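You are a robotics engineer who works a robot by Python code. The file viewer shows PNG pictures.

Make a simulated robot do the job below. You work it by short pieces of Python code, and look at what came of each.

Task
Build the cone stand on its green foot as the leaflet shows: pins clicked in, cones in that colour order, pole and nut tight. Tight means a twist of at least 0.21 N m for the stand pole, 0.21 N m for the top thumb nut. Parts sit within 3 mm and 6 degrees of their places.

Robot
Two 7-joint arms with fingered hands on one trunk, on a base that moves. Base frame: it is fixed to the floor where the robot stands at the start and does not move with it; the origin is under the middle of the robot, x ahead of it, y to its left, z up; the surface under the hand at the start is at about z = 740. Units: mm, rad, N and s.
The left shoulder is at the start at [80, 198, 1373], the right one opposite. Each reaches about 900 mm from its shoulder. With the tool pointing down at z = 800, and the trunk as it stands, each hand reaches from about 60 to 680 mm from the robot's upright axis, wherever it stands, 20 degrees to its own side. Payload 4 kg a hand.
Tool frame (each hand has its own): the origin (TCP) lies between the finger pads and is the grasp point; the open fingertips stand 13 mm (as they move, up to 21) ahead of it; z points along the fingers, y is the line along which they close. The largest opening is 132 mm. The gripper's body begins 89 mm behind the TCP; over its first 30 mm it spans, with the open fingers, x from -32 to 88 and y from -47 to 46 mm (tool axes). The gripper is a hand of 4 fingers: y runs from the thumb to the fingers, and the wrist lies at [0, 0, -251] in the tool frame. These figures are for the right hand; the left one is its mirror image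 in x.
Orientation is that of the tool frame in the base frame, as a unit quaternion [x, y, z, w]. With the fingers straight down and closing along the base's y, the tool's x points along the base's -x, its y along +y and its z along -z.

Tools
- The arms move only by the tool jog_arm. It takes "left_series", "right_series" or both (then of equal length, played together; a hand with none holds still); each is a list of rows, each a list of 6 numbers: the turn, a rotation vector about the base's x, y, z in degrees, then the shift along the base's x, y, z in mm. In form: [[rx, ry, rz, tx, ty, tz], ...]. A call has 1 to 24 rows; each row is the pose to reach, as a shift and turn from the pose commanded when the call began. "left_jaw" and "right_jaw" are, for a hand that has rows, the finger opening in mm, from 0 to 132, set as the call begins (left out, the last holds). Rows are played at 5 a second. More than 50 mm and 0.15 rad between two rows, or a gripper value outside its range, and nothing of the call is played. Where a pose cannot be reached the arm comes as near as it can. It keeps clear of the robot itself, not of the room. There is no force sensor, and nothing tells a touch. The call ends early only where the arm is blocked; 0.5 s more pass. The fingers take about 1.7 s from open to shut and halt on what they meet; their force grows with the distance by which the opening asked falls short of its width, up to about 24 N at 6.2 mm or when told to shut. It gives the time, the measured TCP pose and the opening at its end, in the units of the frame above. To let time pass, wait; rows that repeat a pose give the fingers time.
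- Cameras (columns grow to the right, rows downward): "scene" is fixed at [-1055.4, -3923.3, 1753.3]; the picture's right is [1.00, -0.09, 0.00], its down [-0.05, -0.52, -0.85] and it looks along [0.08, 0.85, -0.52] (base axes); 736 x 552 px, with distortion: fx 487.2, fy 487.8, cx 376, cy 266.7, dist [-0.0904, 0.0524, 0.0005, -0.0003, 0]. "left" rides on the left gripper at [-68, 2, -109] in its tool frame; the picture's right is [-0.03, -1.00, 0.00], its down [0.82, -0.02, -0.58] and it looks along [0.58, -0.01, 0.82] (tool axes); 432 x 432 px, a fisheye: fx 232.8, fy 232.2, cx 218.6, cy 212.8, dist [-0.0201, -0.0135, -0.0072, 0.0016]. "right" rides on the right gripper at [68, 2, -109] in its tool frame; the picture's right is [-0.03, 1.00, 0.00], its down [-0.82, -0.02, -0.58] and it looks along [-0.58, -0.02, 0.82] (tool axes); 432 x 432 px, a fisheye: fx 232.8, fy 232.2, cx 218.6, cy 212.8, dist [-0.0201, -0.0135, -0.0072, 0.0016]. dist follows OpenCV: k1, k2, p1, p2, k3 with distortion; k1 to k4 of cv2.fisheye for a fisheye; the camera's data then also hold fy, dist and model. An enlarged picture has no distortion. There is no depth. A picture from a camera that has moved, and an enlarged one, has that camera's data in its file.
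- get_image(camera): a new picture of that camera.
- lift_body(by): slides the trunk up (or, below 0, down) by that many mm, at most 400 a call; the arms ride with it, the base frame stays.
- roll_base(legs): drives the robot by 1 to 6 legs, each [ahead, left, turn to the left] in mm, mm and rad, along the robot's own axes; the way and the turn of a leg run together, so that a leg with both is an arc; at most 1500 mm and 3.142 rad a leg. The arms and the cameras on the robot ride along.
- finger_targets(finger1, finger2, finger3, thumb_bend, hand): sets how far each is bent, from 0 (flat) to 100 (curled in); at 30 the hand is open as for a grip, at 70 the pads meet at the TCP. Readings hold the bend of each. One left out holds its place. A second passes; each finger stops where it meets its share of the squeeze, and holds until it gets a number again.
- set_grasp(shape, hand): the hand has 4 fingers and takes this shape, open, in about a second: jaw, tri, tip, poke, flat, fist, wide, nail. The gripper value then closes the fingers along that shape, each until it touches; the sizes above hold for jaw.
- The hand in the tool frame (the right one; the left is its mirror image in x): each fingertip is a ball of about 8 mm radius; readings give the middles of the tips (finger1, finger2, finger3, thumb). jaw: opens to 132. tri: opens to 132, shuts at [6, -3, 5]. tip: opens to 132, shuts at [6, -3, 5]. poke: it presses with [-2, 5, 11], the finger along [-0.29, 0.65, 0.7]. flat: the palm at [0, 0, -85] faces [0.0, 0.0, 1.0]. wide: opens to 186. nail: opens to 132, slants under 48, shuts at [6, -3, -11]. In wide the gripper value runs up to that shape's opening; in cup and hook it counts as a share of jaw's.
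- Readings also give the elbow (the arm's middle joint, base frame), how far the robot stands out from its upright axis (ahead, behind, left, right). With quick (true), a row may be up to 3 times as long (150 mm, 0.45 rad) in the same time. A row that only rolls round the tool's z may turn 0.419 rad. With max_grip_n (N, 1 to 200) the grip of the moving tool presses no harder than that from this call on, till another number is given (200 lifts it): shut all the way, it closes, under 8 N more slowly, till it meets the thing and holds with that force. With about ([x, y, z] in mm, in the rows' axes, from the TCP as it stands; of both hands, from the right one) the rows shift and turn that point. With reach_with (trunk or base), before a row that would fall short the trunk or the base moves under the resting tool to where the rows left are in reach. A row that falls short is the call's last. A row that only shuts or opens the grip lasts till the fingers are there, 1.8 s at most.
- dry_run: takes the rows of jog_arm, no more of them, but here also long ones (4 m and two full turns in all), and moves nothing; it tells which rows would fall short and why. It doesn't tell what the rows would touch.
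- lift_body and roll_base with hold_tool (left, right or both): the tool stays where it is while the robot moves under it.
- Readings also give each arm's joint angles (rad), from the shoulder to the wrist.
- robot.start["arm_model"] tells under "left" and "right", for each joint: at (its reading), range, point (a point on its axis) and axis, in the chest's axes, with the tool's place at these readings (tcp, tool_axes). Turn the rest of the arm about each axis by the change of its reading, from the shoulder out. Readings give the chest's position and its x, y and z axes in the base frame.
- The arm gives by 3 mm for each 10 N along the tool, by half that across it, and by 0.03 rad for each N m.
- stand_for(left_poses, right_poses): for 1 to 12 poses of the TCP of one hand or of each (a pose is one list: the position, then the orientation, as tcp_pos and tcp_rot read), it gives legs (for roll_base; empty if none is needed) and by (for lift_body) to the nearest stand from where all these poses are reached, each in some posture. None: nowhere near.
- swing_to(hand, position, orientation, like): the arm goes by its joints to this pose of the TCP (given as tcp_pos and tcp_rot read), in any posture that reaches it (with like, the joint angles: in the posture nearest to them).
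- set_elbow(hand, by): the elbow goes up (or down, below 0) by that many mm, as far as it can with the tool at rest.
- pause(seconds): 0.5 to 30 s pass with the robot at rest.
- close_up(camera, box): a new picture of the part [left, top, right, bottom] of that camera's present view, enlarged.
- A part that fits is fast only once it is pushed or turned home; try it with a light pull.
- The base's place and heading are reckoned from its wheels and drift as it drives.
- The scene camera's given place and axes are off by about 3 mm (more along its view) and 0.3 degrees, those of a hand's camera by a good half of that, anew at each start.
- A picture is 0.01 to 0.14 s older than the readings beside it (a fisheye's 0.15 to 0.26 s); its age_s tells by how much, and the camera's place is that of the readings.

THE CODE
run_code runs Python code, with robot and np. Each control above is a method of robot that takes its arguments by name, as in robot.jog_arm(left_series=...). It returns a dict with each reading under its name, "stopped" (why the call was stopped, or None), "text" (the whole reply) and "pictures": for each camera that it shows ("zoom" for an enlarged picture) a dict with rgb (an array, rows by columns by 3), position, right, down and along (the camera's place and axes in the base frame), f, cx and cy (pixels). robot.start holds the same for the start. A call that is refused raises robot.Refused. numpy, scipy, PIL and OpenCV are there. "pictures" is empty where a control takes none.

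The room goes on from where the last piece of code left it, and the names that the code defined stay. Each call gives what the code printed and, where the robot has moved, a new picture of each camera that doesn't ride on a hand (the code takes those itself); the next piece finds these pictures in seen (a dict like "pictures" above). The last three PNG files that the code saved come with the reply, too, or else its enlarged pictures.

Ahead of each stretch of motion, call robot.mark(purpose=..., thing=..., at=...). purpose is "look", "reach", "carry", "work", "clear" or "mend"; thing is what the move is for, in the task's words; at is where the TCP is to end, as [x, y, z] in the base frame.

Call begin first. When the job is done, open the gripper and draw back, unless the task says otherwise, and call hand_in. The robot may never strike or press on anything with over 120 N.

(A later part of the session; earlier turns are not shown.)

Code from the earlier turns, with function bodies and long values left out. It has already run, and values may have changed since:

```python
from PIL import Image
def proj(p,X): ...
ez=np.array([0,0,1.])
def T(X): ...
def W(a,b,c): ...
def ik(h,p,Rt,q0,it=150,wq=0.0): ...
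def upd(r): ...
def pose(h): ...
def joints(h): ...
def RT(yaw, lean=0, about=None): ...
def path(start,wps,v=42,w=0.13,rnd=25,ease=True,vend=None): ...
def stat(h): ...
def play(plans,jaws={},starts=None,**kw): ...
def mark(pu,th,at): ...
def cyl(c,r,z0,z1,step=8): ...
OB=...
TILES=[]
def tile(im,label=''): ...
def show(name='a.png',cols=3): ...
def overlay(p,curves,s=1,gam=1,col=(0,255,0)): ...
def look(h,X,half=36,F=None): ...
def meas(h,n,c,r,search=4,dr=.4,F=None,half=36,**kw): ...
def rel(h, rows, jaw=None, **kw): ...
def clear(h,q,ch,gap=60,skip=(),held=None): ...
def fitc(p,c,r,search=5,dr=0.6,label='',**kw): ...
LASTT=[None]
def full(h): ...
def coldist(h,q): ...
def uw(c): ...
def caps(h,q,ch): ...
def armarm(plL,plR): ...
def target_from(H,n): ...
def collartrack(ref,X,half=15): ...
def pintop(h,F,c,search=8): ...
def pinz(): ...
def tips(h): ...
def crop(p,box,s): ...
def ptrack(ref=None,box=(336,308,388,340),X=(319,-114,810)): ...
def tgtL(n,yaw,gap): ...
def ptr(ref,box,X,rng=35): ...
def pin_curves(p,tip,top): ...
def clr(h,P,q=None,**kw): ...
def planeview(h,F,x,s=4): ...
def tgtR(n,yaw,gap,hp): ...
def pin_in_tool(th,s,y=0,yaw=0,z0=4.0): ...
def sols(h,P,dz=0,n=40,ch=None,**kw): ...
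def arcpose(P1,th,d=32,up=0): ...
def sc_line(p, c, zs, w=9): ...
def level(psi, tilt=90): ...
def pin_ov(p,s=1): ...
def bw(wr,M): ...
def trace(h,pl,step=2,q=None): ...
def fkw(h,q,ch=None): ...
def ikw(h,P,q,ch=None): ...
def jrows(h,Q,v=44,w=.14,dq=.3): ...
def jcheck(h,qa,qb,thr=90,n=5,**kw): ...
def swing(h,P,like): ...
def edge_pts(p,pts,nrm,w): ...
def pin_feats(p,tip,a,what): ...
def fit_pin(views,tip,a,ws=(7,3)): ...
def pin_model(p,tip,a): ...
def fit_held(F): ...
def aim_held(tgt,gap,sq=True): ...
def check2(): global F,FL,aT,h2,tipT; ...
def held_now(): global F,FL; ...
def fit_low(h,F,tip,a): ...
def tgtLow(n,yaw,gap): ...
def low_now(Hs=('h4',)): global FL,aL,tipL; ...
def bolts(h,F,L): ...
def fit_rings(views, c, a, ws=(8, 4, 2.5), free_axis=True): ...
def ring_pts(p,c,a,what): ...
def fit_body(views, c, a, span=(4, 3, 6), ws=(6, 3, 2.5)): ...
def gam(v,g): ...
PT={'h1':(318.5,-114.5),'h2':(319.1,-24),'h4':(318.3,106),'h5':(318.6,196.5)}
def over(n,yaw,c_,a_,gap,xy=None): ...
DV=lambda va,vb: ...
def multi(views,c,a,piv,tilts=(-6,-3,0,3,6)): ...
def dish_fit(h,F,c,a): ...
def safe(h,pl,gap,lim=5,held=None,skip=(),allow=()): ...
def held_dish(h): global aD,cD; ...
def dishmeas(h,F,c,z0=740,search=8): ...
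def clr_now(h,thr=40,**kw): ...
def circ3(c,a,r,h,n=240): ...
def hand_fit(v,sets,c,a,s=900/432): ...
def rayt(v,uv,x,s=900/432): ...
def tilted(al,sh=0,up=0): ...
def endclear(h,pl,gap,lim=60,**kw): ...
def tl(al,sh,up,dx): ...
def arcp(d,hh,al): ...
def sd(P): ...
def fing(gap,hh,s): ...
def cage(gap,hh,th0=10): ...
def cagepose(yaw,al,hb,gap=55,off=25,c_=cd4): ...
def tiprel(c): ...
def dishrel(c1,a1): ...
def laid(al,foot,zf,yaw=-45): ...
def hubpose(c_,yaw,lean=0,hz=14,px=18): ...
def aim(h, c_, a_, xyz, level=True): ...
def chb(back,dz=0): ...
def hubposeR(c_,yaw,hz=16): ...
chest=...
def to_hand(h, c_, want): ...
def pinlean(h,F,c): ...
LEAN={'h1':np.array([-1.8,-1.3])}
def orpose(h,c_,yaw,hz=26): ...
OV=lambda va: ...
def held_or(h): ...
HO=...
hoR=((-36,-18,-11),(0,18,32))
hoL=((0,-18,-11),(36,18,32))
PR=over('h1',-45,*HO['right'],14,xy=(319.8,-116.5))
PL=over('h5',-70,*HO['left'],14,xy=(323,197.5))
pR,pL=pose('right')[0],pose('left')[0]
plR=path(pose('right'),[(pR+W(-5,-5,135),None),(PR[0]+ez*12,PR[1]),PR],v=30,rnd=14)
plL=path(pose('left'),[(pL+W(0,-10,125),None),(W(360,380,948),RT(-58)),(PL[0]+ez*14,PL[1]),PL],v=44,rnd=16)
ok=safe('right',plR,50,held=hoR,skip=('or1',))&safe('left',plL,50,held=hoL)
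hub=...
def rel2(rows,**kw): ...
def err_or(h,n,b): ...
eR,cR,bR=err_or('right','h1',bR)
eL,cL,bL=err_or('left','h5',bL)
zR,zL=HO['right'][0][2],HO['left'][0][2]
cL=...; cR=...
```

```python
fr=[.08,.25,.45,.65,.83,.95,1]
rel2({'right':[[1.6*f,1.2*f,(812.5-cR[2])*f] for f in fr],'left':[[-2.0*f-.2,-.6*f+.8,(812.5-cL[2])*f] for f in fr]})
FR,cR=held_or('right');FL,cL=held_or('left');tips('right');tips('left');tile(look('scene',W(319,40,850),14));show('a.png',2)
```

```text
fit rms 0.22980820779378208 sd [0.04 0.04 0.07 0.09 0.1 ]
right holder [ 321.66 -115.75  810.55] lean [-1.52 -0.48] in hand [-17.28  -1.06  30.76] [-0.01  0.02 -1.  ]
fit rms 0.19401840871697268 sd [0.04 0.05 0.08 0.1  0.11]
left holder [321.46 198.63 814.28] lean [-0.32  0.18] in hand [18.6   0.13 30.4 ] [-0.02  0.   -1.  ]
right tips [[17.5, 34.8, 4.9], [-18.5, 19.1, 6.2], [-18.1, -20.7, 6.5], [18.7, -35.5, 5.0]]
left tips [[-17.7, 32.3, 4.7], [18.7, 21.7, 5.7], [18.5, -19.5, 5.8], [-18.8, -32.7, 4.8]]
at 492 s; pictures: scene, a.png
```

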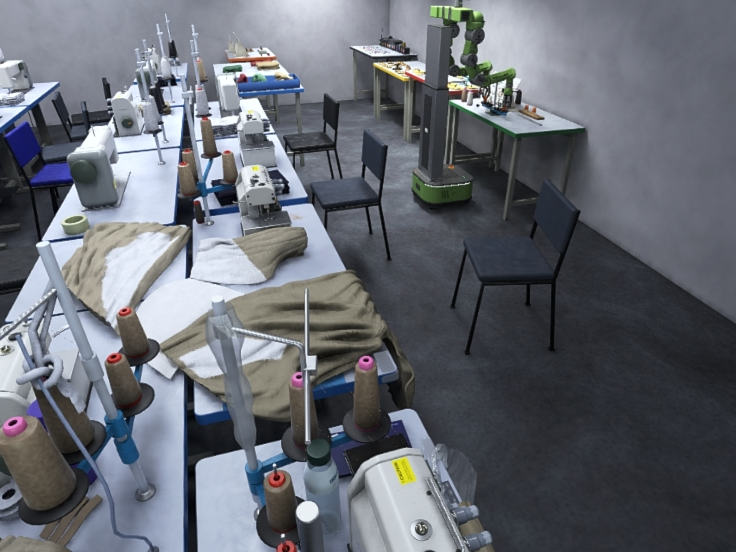

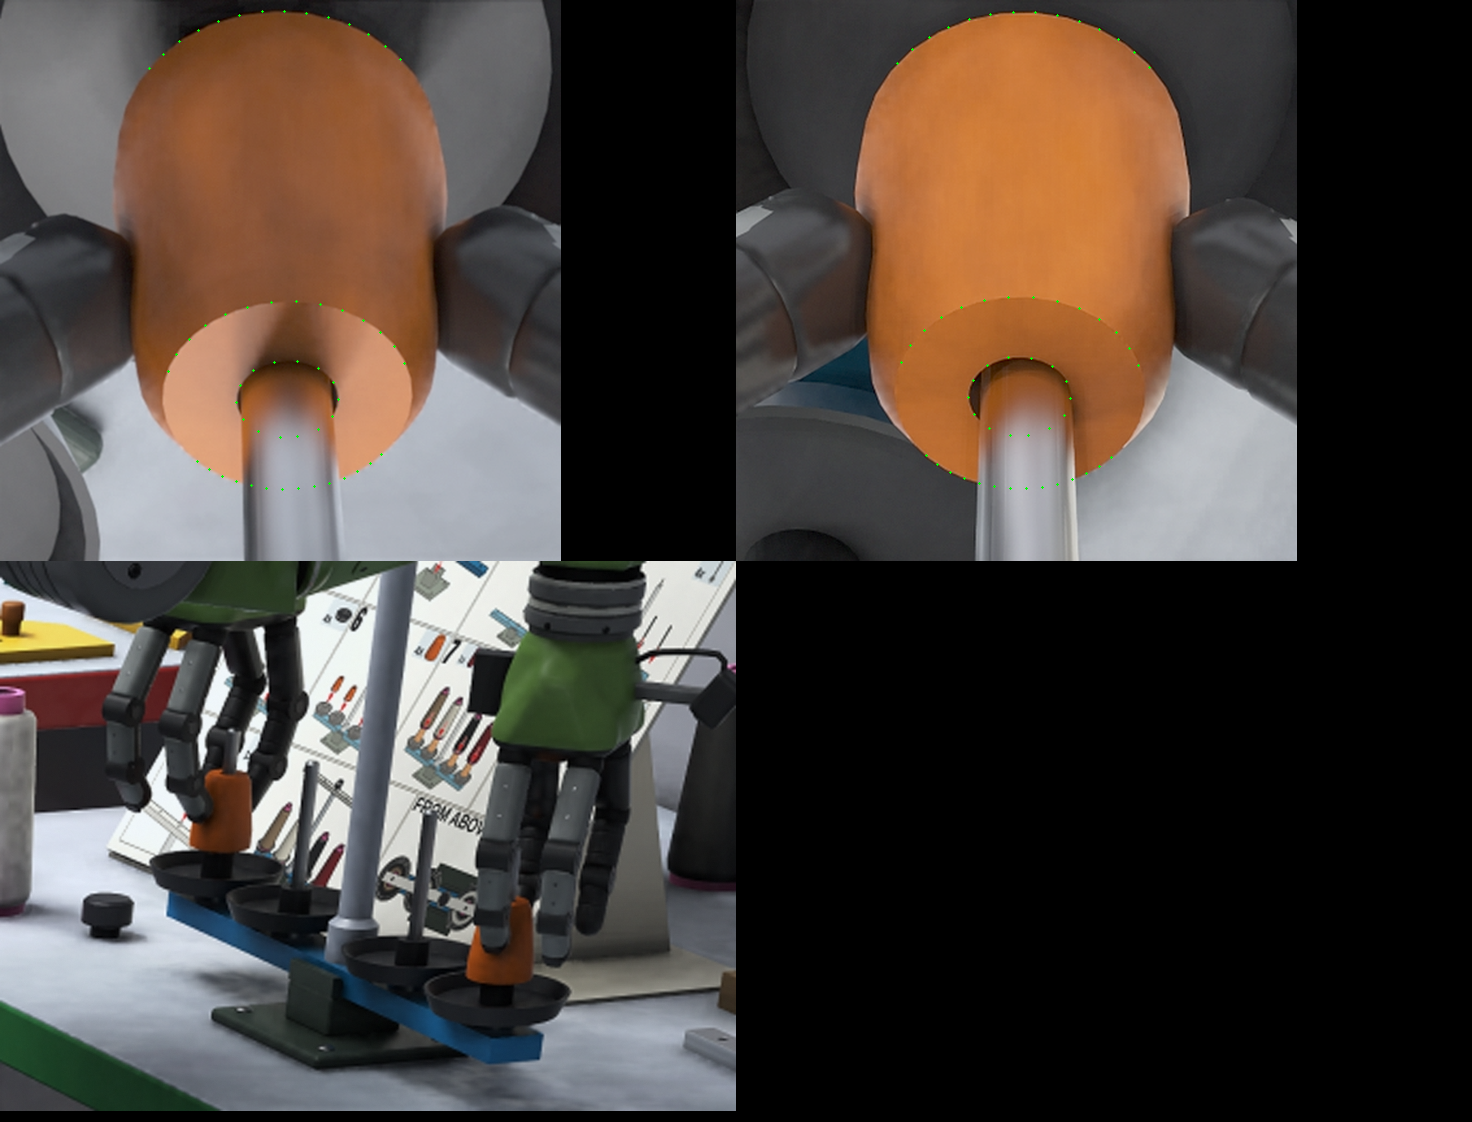

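```python
mark('clear','orange holders',W(335,-135,905))
for h in ('left','right'): upd(robot.finger_targets(finger2=55,finger3=55,hand=h))
r=upd(robot.lift_body(by=44));LASTT[0]=r['time'];stat('left');stat('right')
FL=full('left');FR=full('right')
for h,F,b in (('right',FR,bR),('left',FL,bL)): meas(h,'top',(b[0],b[1],851),10.75,search=4,dr=.5,F=F)
s_=look('scene',W(319,40,850),14);tile(s_);show('a.png',2)
for n in ('h1','h5'): OB['or'+n]=cyl(PT[n],17,810,851)
OB.pop('or1');OB['or2']=cyl((693,-3),17,740,781);OB['or3']=cyl((677,87),17,740,781);OB['rack']=np.array([W(x,y,760) for x in (570,600,630) for y in range(-250,30,10)])
```

```text
left T [316.87 214.19 888.4 ] yaw -69.98 z [ -0.04   0.65 -57.3 ] gap 49.1 q [-0.08 -0.29  0.63  1.42  0.76 -2.19 -1.94] chest [-108.79   41.53 1425.5 ] t 495.4 None
right T [ 333.89 -129.81  886.2 ] yaw -44.79 z [  0.06   0.1  -57.3 ] gap 56.8 q [-0.07 -0.19  0.53  1.43  2.37  2.2  -1.49] chest [-108.79   41.53 1425.5 ] t 495.4 None
top 319.86 -116.66 z851.0 r11.02
top 323.41 197.57 z851.0 r10.96
at 495 s; pictures: scene, a.png
```

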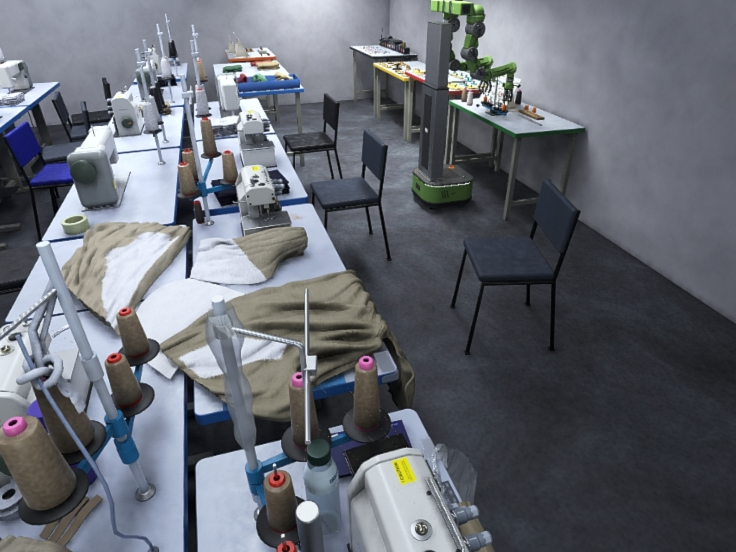

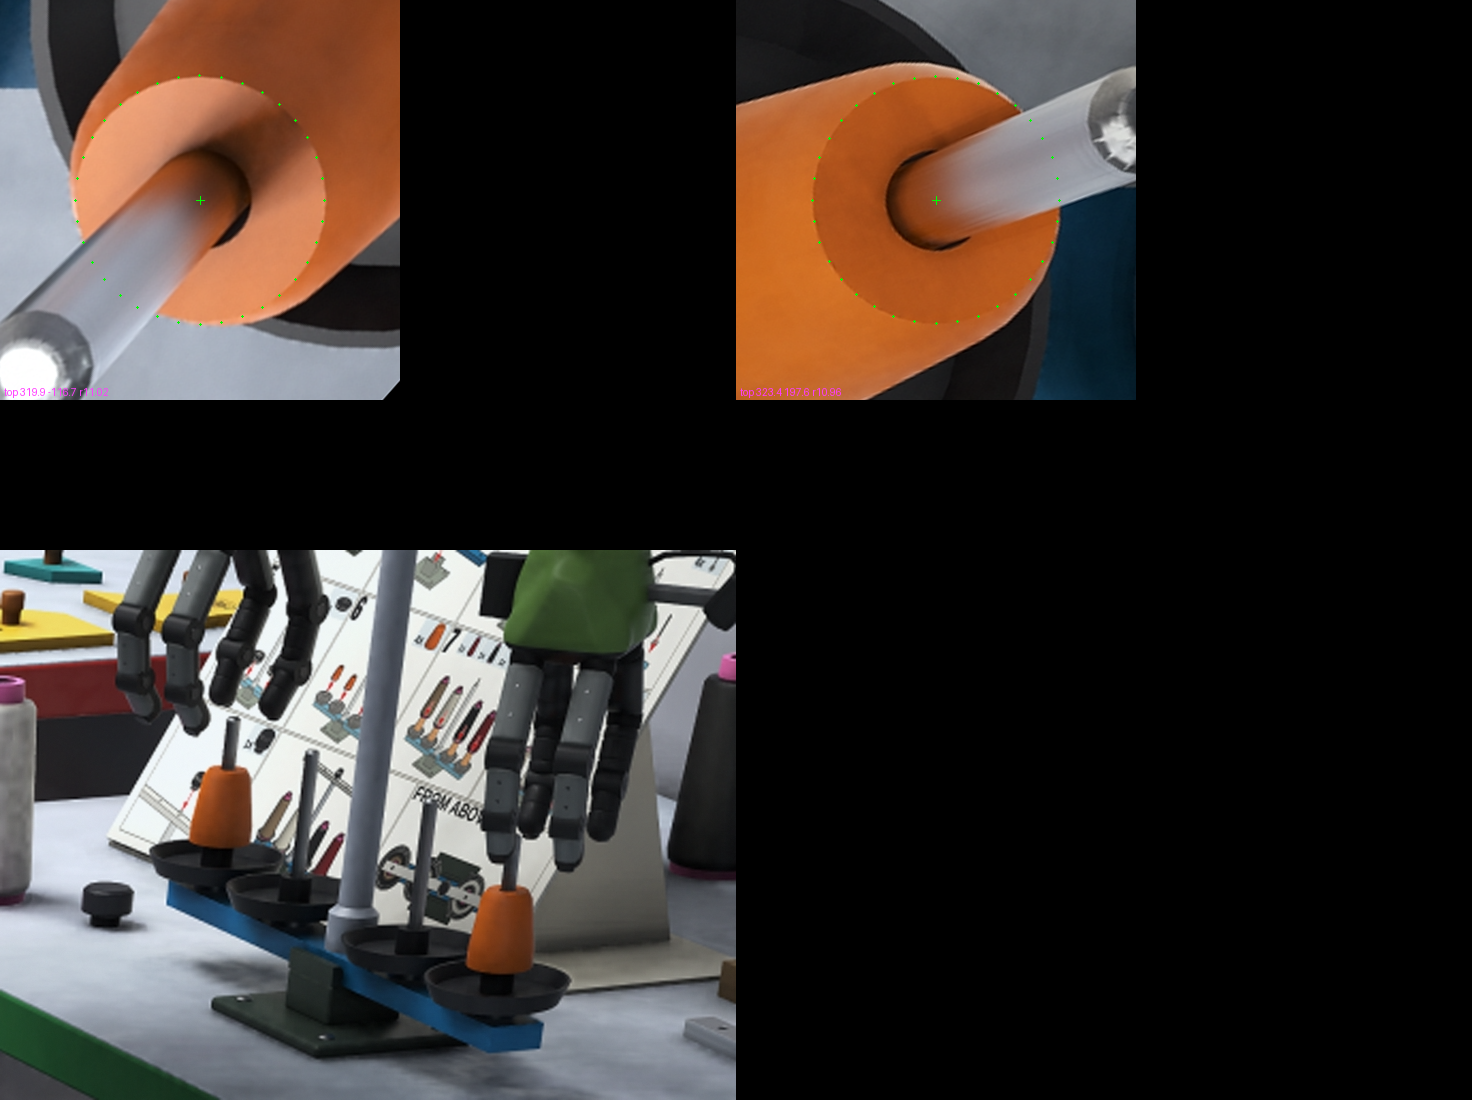

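```python
plL=path(pose('left'),[(W(320,214,925),None),(W(365,205,1058),RT(-70))],v=40,rnd=12);plR=path(pose('right'),[(W(334,-130,905),None),(W(365,-110,915),RT(-60))],v=20,rnd=8)
print(safe('left',plL,50),safe('right',plR,56))
ch0=chest();qL=ikw('left',plL[-1],joints('left'));qR=ikw('right',plR[-1],joints('right'))
for h,q in (('left',qL),('right',qR)):
    w={}
    for f in range(0,241,20):
        for n,(d,k) in clear(h,q,chb(-f),gap=55).items():
            if d<w.get(n,(60,))[0]:w[n]=(round(d),k,f)
    print(h,w)
ch=chb(-240)
for h,c_,yaws,q in (('left',(677,87),(-90,-110,-130,-150,180),qL),('right',(693,-3),(-90,-60,-30),qR)):
    for yaw in yaws:
        for dz in (0,-25):
            P=orpose(h,c_,yaw);c_h=chb(-240,dz);qq,e,_=ik(h,c_h[1].T@(P[0]-c_h[0]),c_h[1].T@P[1],q)
            print(h,yaw,dz,T(P[0]),'e%.1f'%e,qq.round(2),{n:(round(d),k) for n,(d,k) in clear(h,qq,c_h,gap=50).items() if d<45})
```

```text
left 6 rows; col 114 q [-0.08 -0.29  1.26  1.09  1.27 -2.84 -1.44] {'pin5s': (23, 'fing', 0)}
every row is in reach
right 5 rows; col 128 q [-0.12 -0.08  0.54  1.37  2.29  2.31 -1.25] {'pin1s': (17, 'fing', 2), 'orh1': (33, 'fing', 0)}
every row is in reach
True True
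left {'leaflet': (39, 'fing', 240)}
right {'pin1s': (20, 'fing', 0), 'orh1': (50, 'fing', 20)}
left -90 0 [677.  105.  771.5] e0.0 [-0.28  0.61 -0.09  0.71  0.42 -1.45 -2.45] {'leaflet': (19, 'fore'), 'or3': (6, 'fing')}
left -90 -25 [677.  105.  771.5] e0.0 [-0.28  0.52 -0.02  0.85  0.48 -1.61 -2.38] {'leaflet': (7, 'fore'), 'or3': (6, 'fing')}
left -110 0 [683.16 103.91 771.5 ] e0.1 [-0.28  0.68 -0.14  0.66  0.4  -1.42 -2.81] {'leaflet': (24, 'fore'), 'or3': (7, 'fing')}
left -110 -25 [683.16 103.91 771.5 ] e0.2 [-0.28  0.58 -0.07  0.83  0.47 -1.59 -2.74] {'leaflet': (11, 'fore'), 'or3': (7, 'fing')}
left -130 0 [688.57 100.79 771.5 ] e29.3 [-0.32  0.6  -0.15  0.86  0.42 -1.57 -3.  ] {'leaflet': (24, 'fore'), 'or2': (37, 'fing'), 'or3': (2, 'fing')}
left -130 -25 [688.57 100.79 771.5 ] e18.4 [-0.3   0.57 -0.11  0.93  0.48 -1.67 -3.  ] {'leaflet': (15, 'fore'), 'or2': (37, 'fing'), 'or3': (4, 'fing')}
left -150 0 [692.59  96.   771.5 ] e95.6 [-0.42  0.58 -0.24  1.1   0.44 -1.8  -3.  ] {'leaflet': (33, 'fore'), 'or2': (34, 'fing'), 'or3': (21, 'fing')}
left -150 -25 [692.59  96.   771.5 ] e85.6 [-0.4   0.58 -0.23  1.19  0.53 -1.92 -3.  ] {'leaflet': (28, 'fore'), 'or2': (35, 'fing'), 'or3': (19, 'fing')}
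left 180 0 [695.   87.  771.5] e195.7 [-0.4   0.5  -0.19  1.51  1.1  -2.68 -3.  ] {'leaflet': (7, 'fing')}
left 180 -25 [695.   87.  771.5] e178.1 [-0.37  0.51 -0.18  1.54  1.19 -2.77 -3.  ] {'leaflet': (11, 'body')}
right -90 0 [693.  -21.  771.5] e0.2 [-0.27  0.76 -0.14  0.5   2.77  1.32 -0.1 ] {'or2': (6, 'fing'), 'rack': (20, 'fing')}
right -90 -25 [693.  -21.  771.5] e0.1 [-0.27  0.61 -0.03  0.7   2.69  1.53 -0.18] {'or2': (6, 'fing'), 'rack': (20, 'fing')}
right -60 0 [702.   -18.59 771.5 ] e3.5 [-0.27  0.94 -0.23  0.28  2.83  1.16 -0.57] {'or2': (4, 'fing'), 'rack': (23, 'fing')}
right -60 -25 [702.   -18.59 771.5 ] e0.2 [-0.27  0.68 -0.05  0.61  2.72  1.47 -0.68] {'or2': (6, 'fing'), 'rack': (25, 'fing')}
right -30 0 [708.59 -12.   771.5 ] e10.1 [-0.28  0.76 -0.12  0.51  2.77  1.34 -1.14] {'wall': (35, 'cam'), 'or2': (0, 'fing'), 'or3': (38, 'fing'), 'rack': (30, 'fing')}
right -30 -25 [708.59 -12.   771.5 ] e0.1 [-0.28  0.77 -0.08  0.49  2.74  1.39 -1.16] {'wall': (24, 'cam'), 'or2': (7, 'fing'), 'or3': (40, 'fing'), 'rack': (37, 'fing')}
at 495 s; pictures: scene
```

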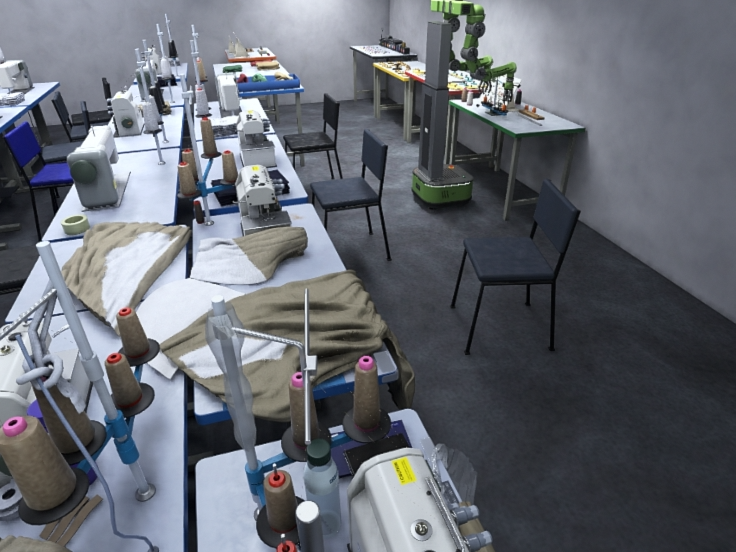

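```python
plL=path(pose('left'),[(W(320,214,925),None),(W(385,195,1050),RT(-75))],v=40,rnd=12);plR=path(pose('right'),[(W(334,-130,905),None),(W(365,-110,915),RT(-70))],v=20,rnd=8)
if safe('left',plL,50)&safe('right',plR,56):
    play({'left':plL,'right':plR});mark('reach','orange holder',orpose('right',(693,-3),-90)[0])
    r=upd(robot.roll_base(legs=[[240,0,0]]));print(r['text'].split('time:')[0],r['stopped']);stat('left');stat('right')
    h='right';PR=orpose(h,(692,-3),-90,50);plR=path(pose(h),[(PR[0]+W(-8,-8,50),PR[1]),PR],v=38,rnd=14);armarm([pose('left')],plR)
    if safe(h,plR,52,skip=('or2',)):
        play({h:plR});FR=full(h);o2=meas(h,'or2',(692,-3,781),4.4,search=8,dr=.3,F=FR);tile(Image.fromarray(FR['rgb']).resize((700,700)));show('a.png',2)
```

```text
left 6 rows; col 115 q [-0.1  -0.17  1.14  1.08  1.23 -2.79 -1.54] {'pin5s': (23, 'fing', 0)}
every row is in reach
right 6 rows; col 128 q [-0.12 -0.07  0.52  1.38  2.29  2.32 -1.08] {'pin1s': (17, 'fing', 3), 'orh1': (34, 'fing', 0)}
every row is in reach
left T [ 386.74  195.38 1051.3 ] yaw -74.44 z [ -0.17   0.32 -57.3 ] gap 49.1 q [-0.11 -0.22  1.25  0.96  1.1  -2.65 -1.66] chest [-109.51   41.5  1427.7 ] t 497.0 None
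right T [ 365.   -106.75  915.  ] yaw -70.08 z [ -0.15  -0.17 -57.3 ] gap 56.8 q [-0.13 -0.02  0.41  1.45  2.27  2.34 -1.09] chest [-109.51   41.5  1427.7 ] t 497.0 None
 None
left T [ 623.74  199.27 1051.3 ] yaw -74.03 z [ -0.17   0.16 -57.3 ] gap 49.1 q [-0.1  -0.22  1.25  0.96  1.1  -2.65 -1.66] chest [ 126.73   42.07 1429.2 ] t 499.7 None
right T [ 601.4 -101.9  915.3] yaw -69.67 z [ -0.16  -0.01 -57.3 ] gap 56.8 q [-0.12 -0.02  0.41  1.46  2.27  2.33 -1.09] chest [ 126.73   42.07 1429.2 ] t 499.7 None
arm-arm (113, 5)
right 7 rows; col 161 q [-0.26  0.67 -0.1   0.7   2.71  1.5  -0.16] {'rack': (31, 'fing', 6)}
every row is in reach
right T [691.92 -19.37 795.9 ] yaw -89.94 z [ -0.16   0.02 -57.3 ] gap 56.8 q [-0.26  0.66 -0.09  0.69  2.71  1.5  -0.17] chest [ 126.39   44.61 1429.3 ] t 501.4 None
or2 693.30 -1.95 z781.0 r4.45
at 502 s; pictures: scene, a.png
```

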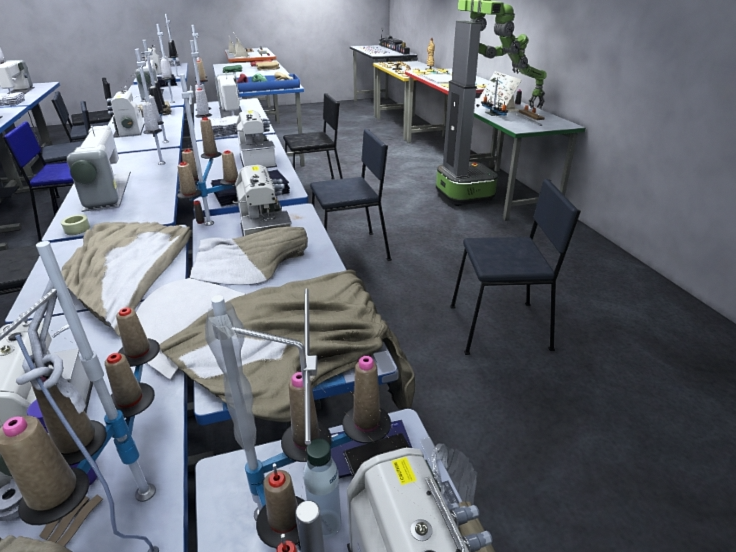

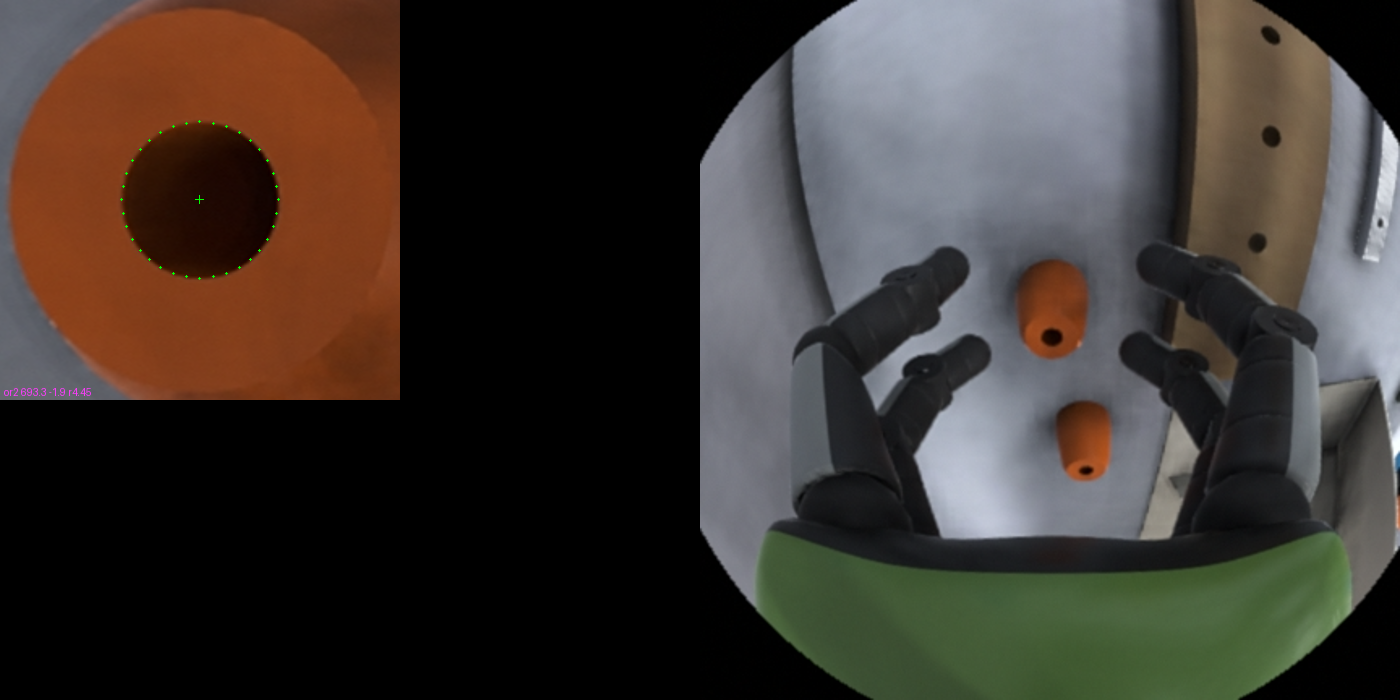

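```python
o3=meas('right','or3',(677,88,781),4.4,search=6,dr=.3,F=FR);TILES.clear()
OV=lambda va:[(va,[('arc',4.42,41.0,(-170,170)),('arc',10.9,41.0,(-70,70)),('arc',10.9,41.0,(130,230)),('arc',17.25,0.6,(-50,50))])]
def pick_or(h,o,lift=True):
    sx=-18 if h=='right' else 18
    P=aim(h,np.array([sx,0,32.]),None,(o[0],o[1],740),level=False);pl=path(pose(h),[(P[0]+ez*12,P[1]),P],v=12,rnd=3)
    if not safe(h,pl,52,skip=('or2','or3')): return False
    play({h:pl});HO[h]=[np.array([sx,0,32.]),np.array([0,0,-1.])];held_or(h);TILES.clear();c_=HO[h][0]
    if abs(c_[0]-sx)>2.5 or abs(c_[1])>3.5 or abs(c_[2]-32)>3.5: return False
    upd(robot.finger_targets(finger2=65,finger3=65,hand=h));tips(h);return True
if pick_or('right',o2):
    mark('carry','orange holder',W(320,-42,842));rel('right',[[0,0,z] for z in (6,16,26)]);held_or('right');OB.pop('or2')
show('a.png',2)
```

```text
or3 676.67 89.55 z781.0 r4.42
right 4 rows; col 244 q [-0.26  0.9  -0.21  0.33  2.82  1.19 -0.06] {'rack': (20, 'fing', 3)}
every row is in reach
right T [693.76 -18.97 770.9 ] yaw -89.94 z [ -0.07   0.09 -57.3 ] gap 56.8 q [-0.26  0.93 -0.23  0.27  2.83  1.14 -0.04] chest [ 126.6    44.66 1429.  ] t 503.8 None
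fit rms 0.03756060763290382 sd [0.04 0.04 0.07 0.1  0.09]
right holder [694.19  -1.14 740.23] lean [-0.2  -0.24] in hand [-18.24  -0.81  30.86] [ 0.  0. -1.]
right tips [[17.5, 34.8, 4.9], [-17.4, 21.1, 6.0], [-18.1, -19.9, 6.7], [19.1, -36.0, 6.3]]
right T [693.17 -21.09 797.1 ] yaw -90.03 z [ -0.07   0.09 -57.3 ] gap 56.8 q [-0.26  0.66 -0.1   0.72  2.7   1.51 -0.17] chest [ 128.02   42.8  1429.5 ] t 506.7 None
fit rms 0.22270432403484625 sd [0.04 0.04 0.07 0.1  0.1 ]
right holder [692.02  -2.45 765.83] lean [ 0.5  -0.26] in hand [-18.23   0.75  31.01] [ 0.   -0.01 -1.  ]
at 507 s; pictures: scene, a.png
```

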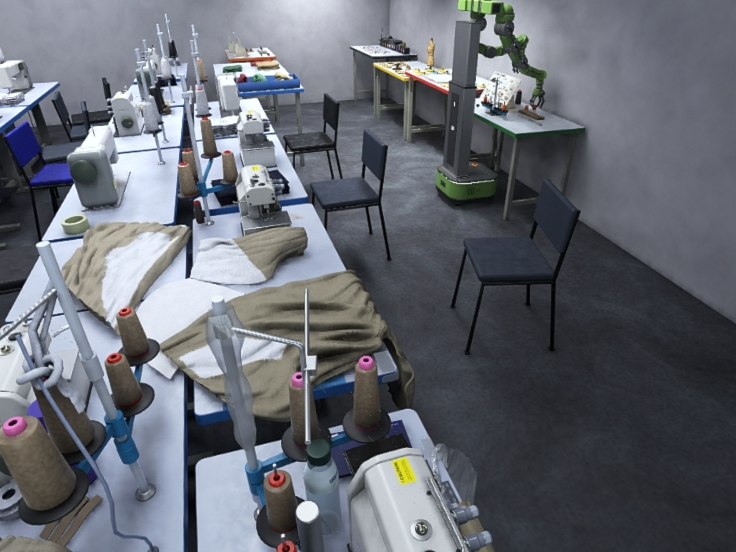

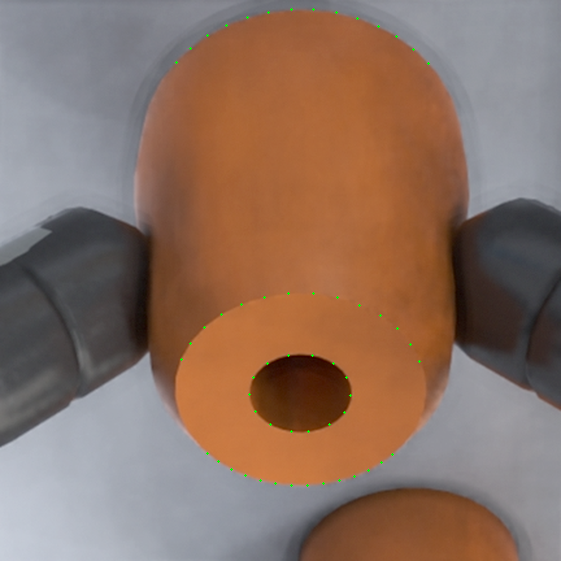

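```python
PR=over('h2',-90,*HO['right'],14,xy=(320.5,-23));PL=orpose('left',(677,89),-100,52)
plR=path(pose('right'),[(W(640,-50,890),None),(W(450,-55,945),None),(PR[0]+W(8,-2,16),PR[1]),PR],v=42,rnd=16)
plL=path(pose('left'),[(W(695,175,1045),RT(-88)),(W(695,125,930),RT(-100)),(PL[0]+W(3,0,35),PL[1]),PL],v=34,rnd=16)
ok=safe('right',plR,52,held=hoR)&safe('left',plL,50,skip=('or3',));armarm(plL,plR)
if ok:
    play({'left':plL,'right':plR});FR,cR=held_or('right');TILES.clear();bR=hub('right',FR,(320.5,-23))
    v=look('right',W(bR[0],bR[1],855),40,F=FR);tile(overlay(v,[proj(v,np.array([W(bR[0],bR[1],z) for z in range(810,881,5)]))],1.5,gam=.8))
    FL=full('left');o3=meas('left','or3',o3,4.4,search=6,dr=.3,F=FL);tile(look('scene',W(319,-24,870),10));show('a.png',2)
    print({n:(round(d),k) for n,(d,k) in clear('left',joints('left'),chest(),gap=50).items() if d<70})
```

```text
right 13 rows; col 123 q [-0.79 -0.65  0.2   2.29  2.27  2.33 -0.06] {'pin2s': (13, 'held', 12)}
every row is in reach
left 12 rows; col 137 q [-0.28  0.52  0.11  0.66  0.45 -1.53 -2.6 ] {}
every row is in reach
arm-arm (102, 1)
left T [681.9  104.87 797.6 ] yaw -99.93 z [  0.1    0.06 -57.3 ] gap 49.1 q [-0.28  0.52  0.15  0.61  0.44 -1.51 -2.6 ] chest [ 126.13   41.69 1430.  ] t 510.8 None
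right T [320.5  -39.67 925.7 ] yaw -89.94 z [  0.43  -0.54 -57.3 ] gap 56.8 q [-0.79 -0.73  0.34  2.22  2.29  2.31 -0.05] chest [ 126.13   41.69 1430.  ] t 510.8 None
fit rms 0.01738852498924265 sd [0.04 0.04 0.07 0.1  0.08]
right holder [319.48 -22.85 894.26] lean [-0.03  0.41] in hand [-18.32   0.66  31.42] [ 0.   -0.01 -1.  ]
hub 320.35 -22.93 z810.1 r9.03
or3 677.95 92.90 z781.0 r4.42
{'leaflet': (41, 'fore'), 'or3': (11, 'fing')}
at 511 s; pictures: scene, a.png
```

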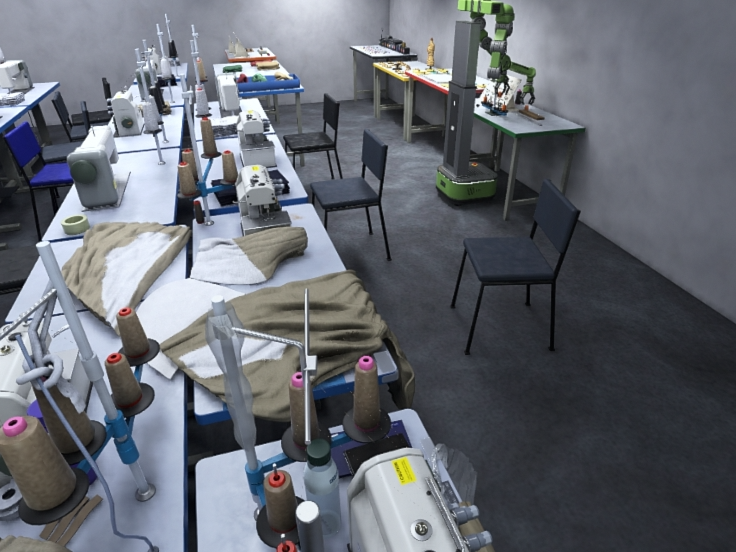

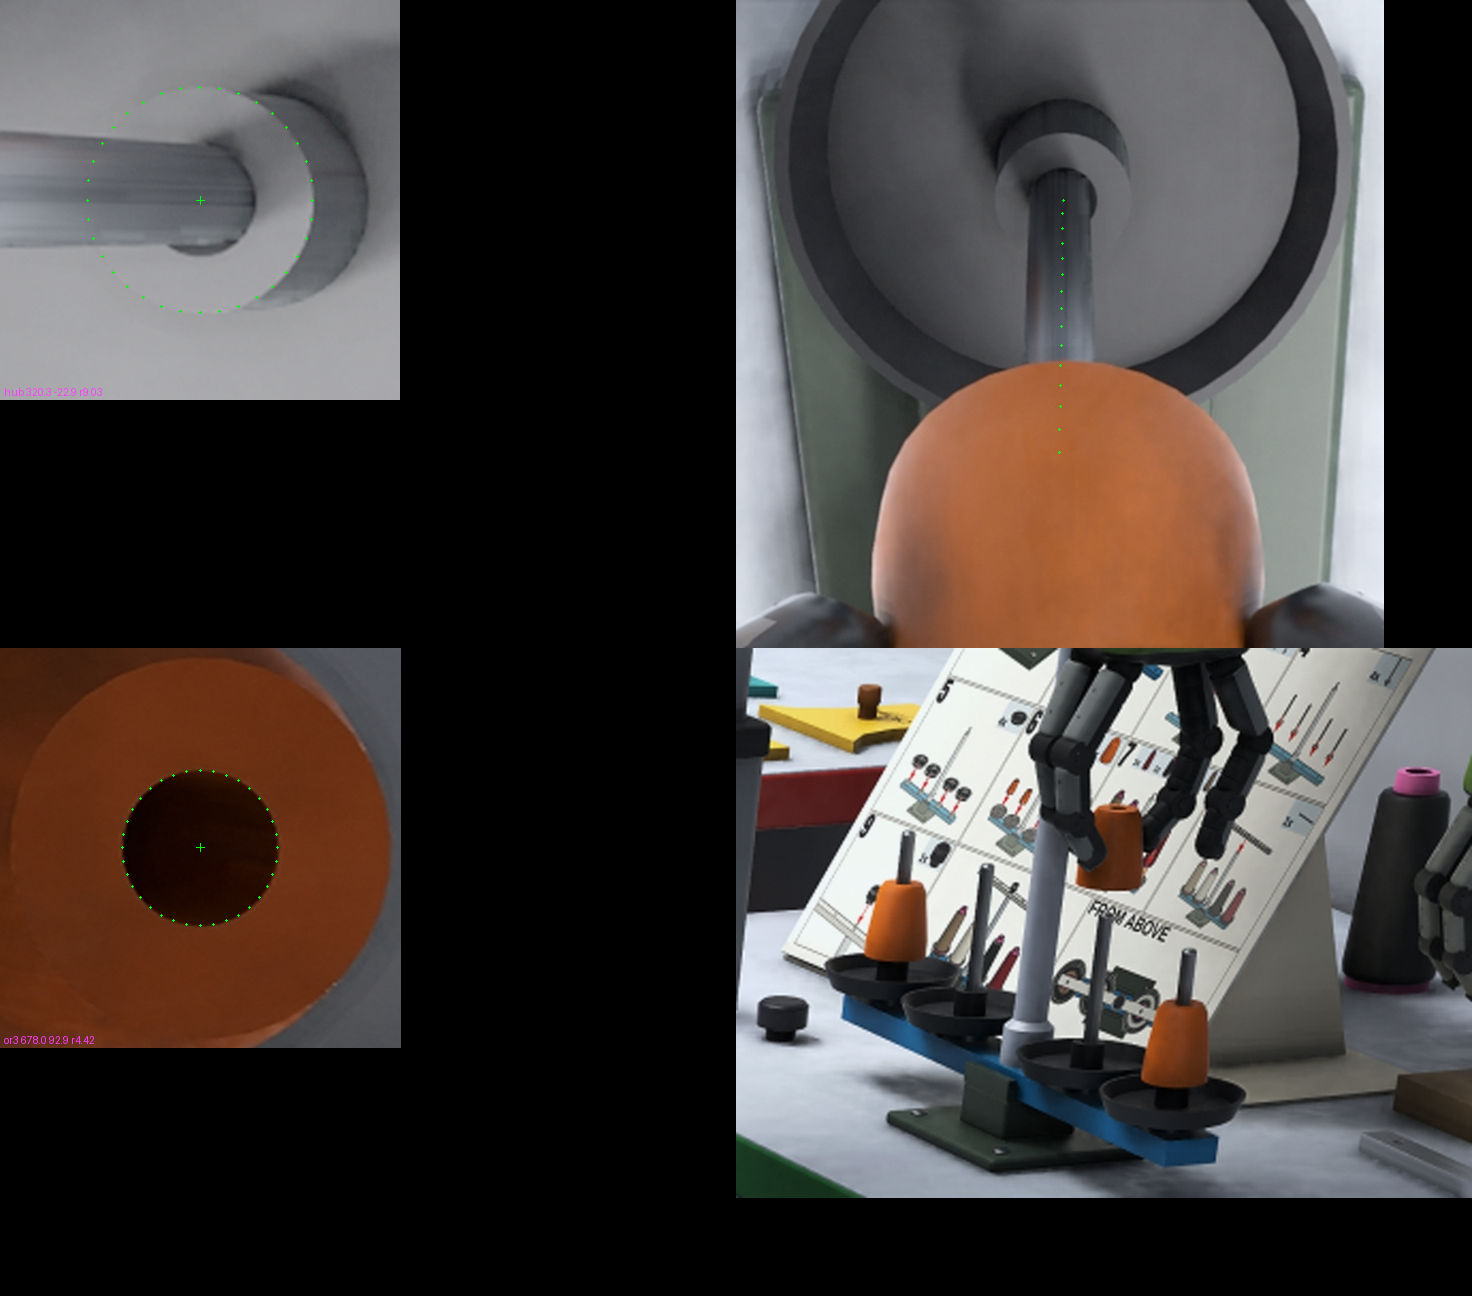

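```python
LEAN['h2']=np.array([.1,0]);eR=bR[:2]+LEAN['h2']-cR[:2]
dL=T(aim('left',np.array([18,0,32.5]),None,(o3[0],o3[1],740),level=False)[0]-pose('left')[0])
rel2({'right':[[*eR*.8,(884-cR[2])*.5],[*eR,884-cR[2]]],'left':[[dL[0],dL[1],dL[2]*.4],[dL[0],dL[1],dL[2]*.8],list(dL)]})
eR,cR,bR=err_or('right','h2',bR);zR=HO['right'][0][2]
if np.hypot(*eR)<3:
    rel2({'right':[[*eR,z] for z in (-2,-6,-10.5)]});FR,cR=held_or('right');print(HO['right'][0][2]-zR)
HO['left']=[np.array([18,0,32.]),np.array([0,0,-1.])];held_or('left');tips('left')
print({n:(round(d),k) for n,(d,k) in clear('left',joints('left'),chest(),gap=50).items() if d<70});show('a.png',2)
```

```text
fit rms 0.017517483167026907 sd [0.04 0.04 0.06 0.1  0.09]
right holder [320.42 -23.39 883.66] lean [0.03 0.36] in hand [-18.32   0.67  31.43] [ 0.   -0.01 -1.  ]
hub 319.88 -22.59 z810.1 r8.99
  err [-0.44  0.8 ]
fit rms 0.023638345776752515 sd [0.04 0.04 0.07 0.1  0.09]
right holder [320.75 -22.36 873.65] lean [0.09 0.77] in hand [-18.15   0.69  31.42] [-0.   -0.01 -1.  ]
-0.01334610991169427
fit rms 0.11315716987479904 sd [0.06 0.06 0.07 0.13 0.11]
left holder [677.48  92.62 739.27] lean [ 0.1  -0.06] in hand [19.16  0.04 33.31] [-0. -0. -1.]
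left tips [[-17.7, 32.3, 4.7], [18.0, 33.7, 4.8], [17.7, -33.3, 5.0], [-18.8, -32.7, 4.8]]
{'leaflet': (29, 'fore'), 'or3': (6, 'fing'), 'rack': (69, 'fing')}
at 514 s; pictures: scene, a.png
```

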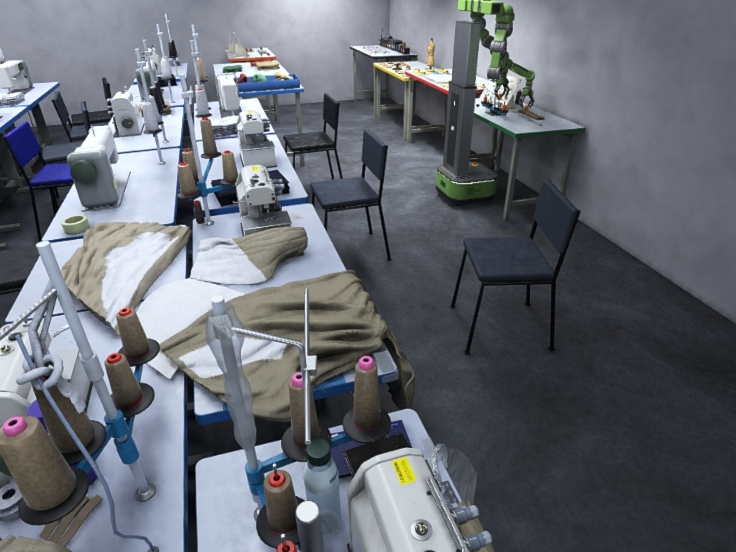

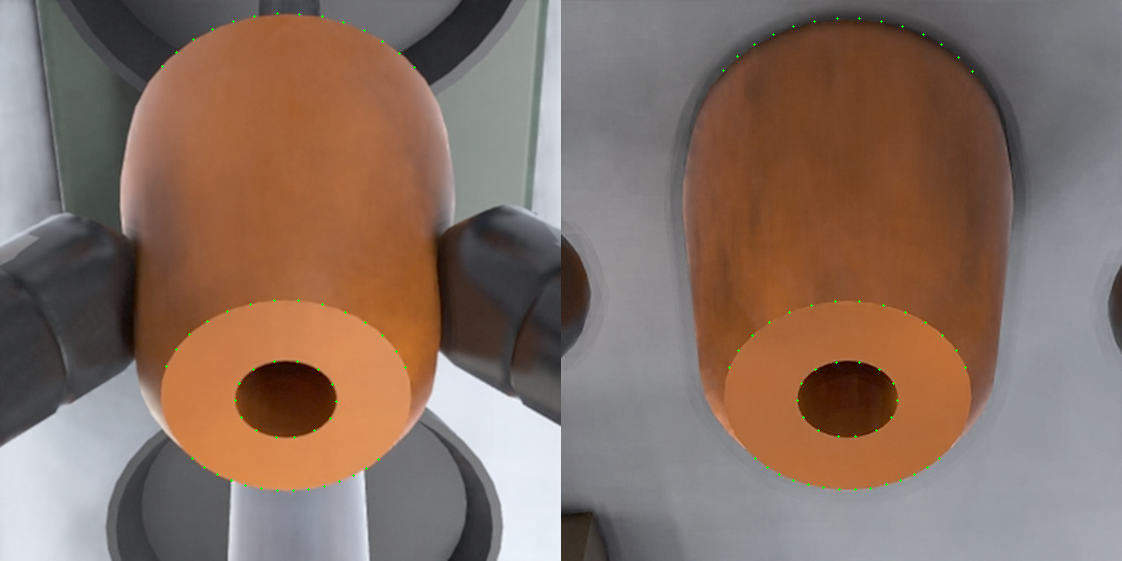

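```python
upd(robot.finger_targets(finger2=65,finger3=65,hand='left'));tips('left')
rel2({'right':[[0,-.3*f,(812.5-cR[2])*f] for f in fr],'left':[[0,0,z] for z in (5,14,26)]})
FR,cR=held_or('right');FL,cL=held_or('left');OB.pop('or3');OB['orh2']=cyl(PT['h2'],17,810,851);show('a.png',2)
# plan the right arm's parking place against the left arm at pins 1 and 2
def aa(qL,qR): return round(min(np.linalg.norm(A_[:,None]-B_[None],axis=2).min()-r1-r2 for A_,r1 in caps('left',qL,chest()) for B_,r2 in caps('right',qR,chest())))
QL={}
for n in ('h1','h2'):
    for yaw in (-60,0,60):
        for z in (1000,905):
            q=ikw('left',(W(*PT[n],z),RT(yaw)),[-1.2,-.3,.8,1.4,1.,-2.5,np.radians(yaw)+.5]);QL[n,yaw,z]=q;print(n,yaw,z,q.round(2),round(coldist('left',q)),{k:(round(d),w) for k,(d,w) in clear('left',q,chest(),gap=45).items() if d<30 and 'pin' not in k})
for park in ((480,-330,900),(420,-430,900),(330,-500,900),(380,-560,950),(250,-520,900)):
    q=ikw('right',(W(*park),RT(-90)),[.9,0,.3,1.3,2.5,2,-1.3]);print(park,q.round(2),round(coldist('right',q)),[aa(QL[n,0,z],q) for n in ('h1','h2') for z in (1000,905)])
```

```text
left tips [[-17.7, 32.3, 4.7], [18.0, 20.3, 5.5], [18.0, -20.1, 6.1], [-18.8, -32.7, 4.8]]
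fit rms 0.057049607585046 sd [0.04 0.04 0.07 0.1  0.09]
right holder [320.57 -21.59 812.16] lean [-0.09  1.26] in hand [-17.72   0.43  31.43] [-0.01 -0.   -1.  ]
fit rms 0.03807273946879028 sd [0.04 0.05 0.07 0.11 0.09]
left holder [677.58  91.54 765.94] lean [ 0.12 -0.04] in hand [19.38 -0.13 33.79] [-0. -0. -1.]
h1 -60 1000 [-1.26 -0.32  0.98  1.33  1.09 -2.64 -0.27] 153 {}
h1 -60 905 [-1.26 -0.2   0.6   1.38  0.8  -2.24 -0.56] 152 {}
h1 0 1000 [-1.26 -0.32  0.98  1.33  1.09 -2.64  0.78] 153 {}
h1 0 905 [-1.26 -0.2   0.6   1.38  0.8  -2.24  0.49] 152 {}
h1 60 1000 [-1.26 -0.32  0.98  1.33  1.09 -2.64  1.82] 153 {}
h1 60 905 [-1.26 -0.2   0.6   1.38  0.8  -2.24  1.53] 152 {}
h2 -60 1000 [-1.16 -0.65  1.05  1.61  1.13 -2.68 -0.33] 155 {'pole': (19, 'fing')}
h2 -60 905 [-1.16 -0.49  0.65  1.64  0.82 -2.26 -0.65] 157 {'pole': (5, 'cam')}
h2 0 1000 [-1.16 -0.65  1.05  1.61  1.13 -2.68  0.71] 155 {'pole': (3, 'fing')}
h2 0 905 [-1.16 -0.49  0.65  1.64  0.82 -2.26  0.4 ] 157 {'pole': (2, 'fing')}
h2 60 1000 [-1.16 -0.65  1.05  1.61  1.13 -2.68  1.76] 155 {'pole': (19, 'fing')}
h2 60 905 [-1.16 -0.49  0.65  1.64  0.82 -2.26  1.45] 157 {'pole': (12, 'body')}
(480, -330, 900) [ 0.57 -0.29  0.49  1.62  2.31  2.29 -1.4 ] 107 [-29, -11, 52, 47]
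(420, -430, 900) [ 0.92 -0.23  0.5   1.53  2.32  2.28 -1.73] 121 [-14, -12, 44, 50]
(330, -500, 900) [ 1.23 -0.18  0.52  1.46  2.33  2.25 -2.04] 135 [-6, -3, 35, 57]
(380, -560, 950) [ 1.17  0.07  0.55  1.25  2.24  2.38 -2.06] 164 [-7, 18, 52, 81]
(250, -520, 900) [ 1.46 -0.18  0.54  1.44  2.34  2.25 -2.26] 140 [-10, 2, 28, 56]
at 518 s; pictures: scene, a.png
```

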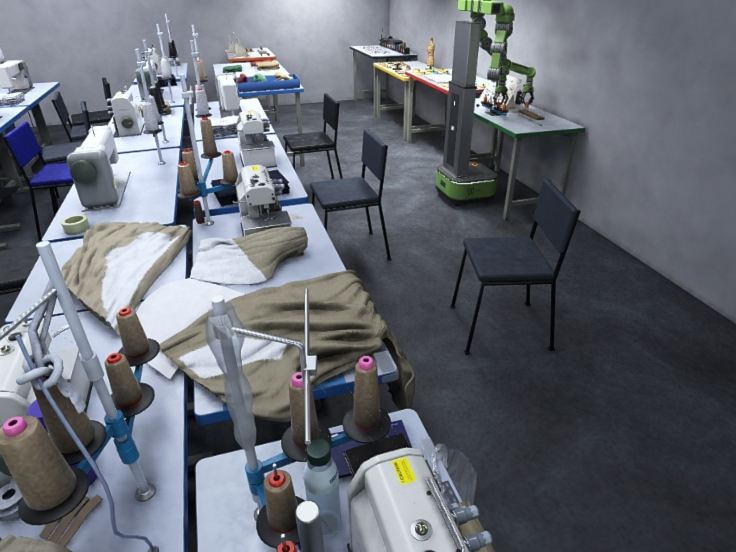

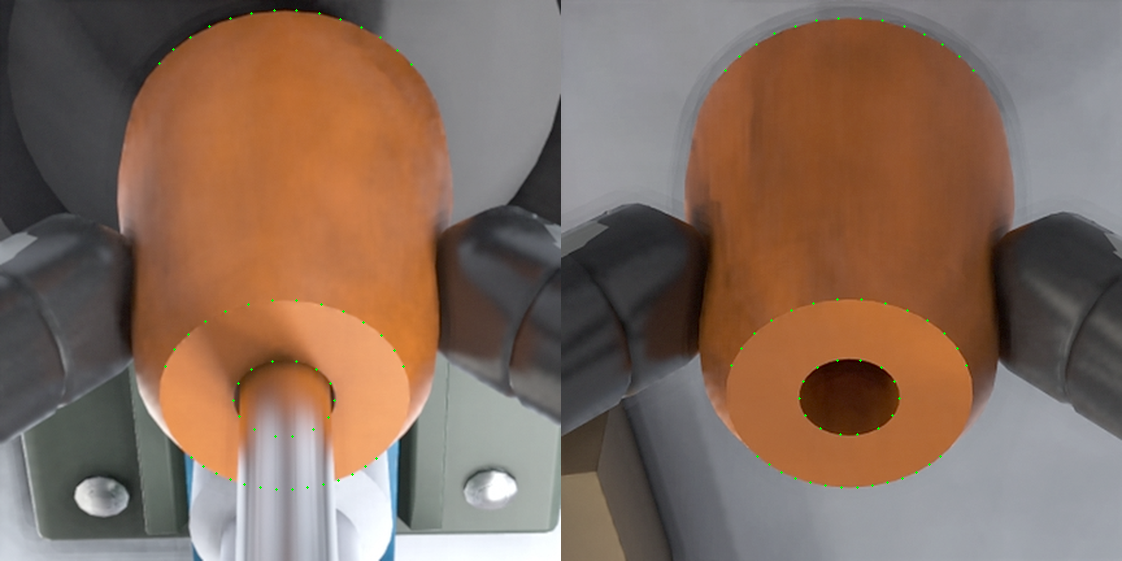

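```python
upd(robot.finger_targets(finger2=55,finger3=55,hand='right'))
pR=pose('right')[0];PL=over('h4',-90,*HO['left'],14,xy=(320,108))
plR=path(pose('right'),[(pR+ez*60,None),(W(345,-50,915),None),(W(500,-120,915),None),(W(520,-260,905),None),(W(490,-340,900),None)],v=42,rnd=14)
plL=path(pose('left'),[(W(692,125,900),RT(-98)),(W(680,155,1062),RT(-92)),(W(530,170,1082),RT(-90)),(W(385,145,1045),None),(PL[0]+W(3,2,45),PL[1]),PL],v=42,rnd=16)
ok=safe('right',plR,52,allow=('orh2',))&safe('left',plL,50,held=((0,-18,-11),(38,18,35)));armarm(plL,plR)
if ok:
    mark('carry','orange holder',PL[0]-ez*83);play({'left':plL,'right':plR});FL,cL=held_or('left');TILES.clear();bL=hub('left',FL,(320,108))
    v=look('left',W(bL[0],bL[1],855),40,F=FL);tile(overlay(v,[proj(v,np.array([W(bL[0],bL[1],z) for z in range(810,881,5)]))],1.5,gam=.8))
    tile(look('scene',W(319,60,870),12));show('a.png',2)
```

```text
right 14 rows; col 105 q [ 0.58 -0.25  0.48  1.59  2.31  2.27 -1.4 ] {'pole': (27, 'wrist', 0), 'pin2s': (19, 'fing', 1), 'orh2': (8, 'fing', 0)}
every row is in reach
left 19 rows; col 101 q [-0.78 -1.03  0.8   1.94  0.72 -2.12 -1.64] {'pin5s': (30, 'held', 18), 'pin4s': (22, 'held', 18)}
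every row is in reach
arm-arm (115, 1)
left T [317.25 129.08 927.  ] yaw -90.10 z [  0.43   0.2  -57.3 ] gap 49.1 q [-0.79 -1.02  0.78  1.97  0.73 -2.14 -1.62] chest [ 123.42   41.49 1425.6 ] t 523.9 None
right T [ 490.8  -343.04  899.6 ] yaw -89.94 z [  0.34  -0.61 -57.3 ] gap 56.8 q [ 0.59 -0.28  0.56  1.54  2.32  2.27 -1.4 ] chest [ 123.42   41.49 1425.6 ] t 523.9 None
fit rms 0.16643124939477774 sd [0.04 0.04 0.07 0.1  0.1 ]
left holder [318.21 110.34 892.48] lean [-0.16 -0.33] in hand [19.49 -0.08 34.36] [ 0. -0. -1.]
hub 320.53 108.93 z810.1 r8.95
at 524 s; pictures: scene, a.png
```

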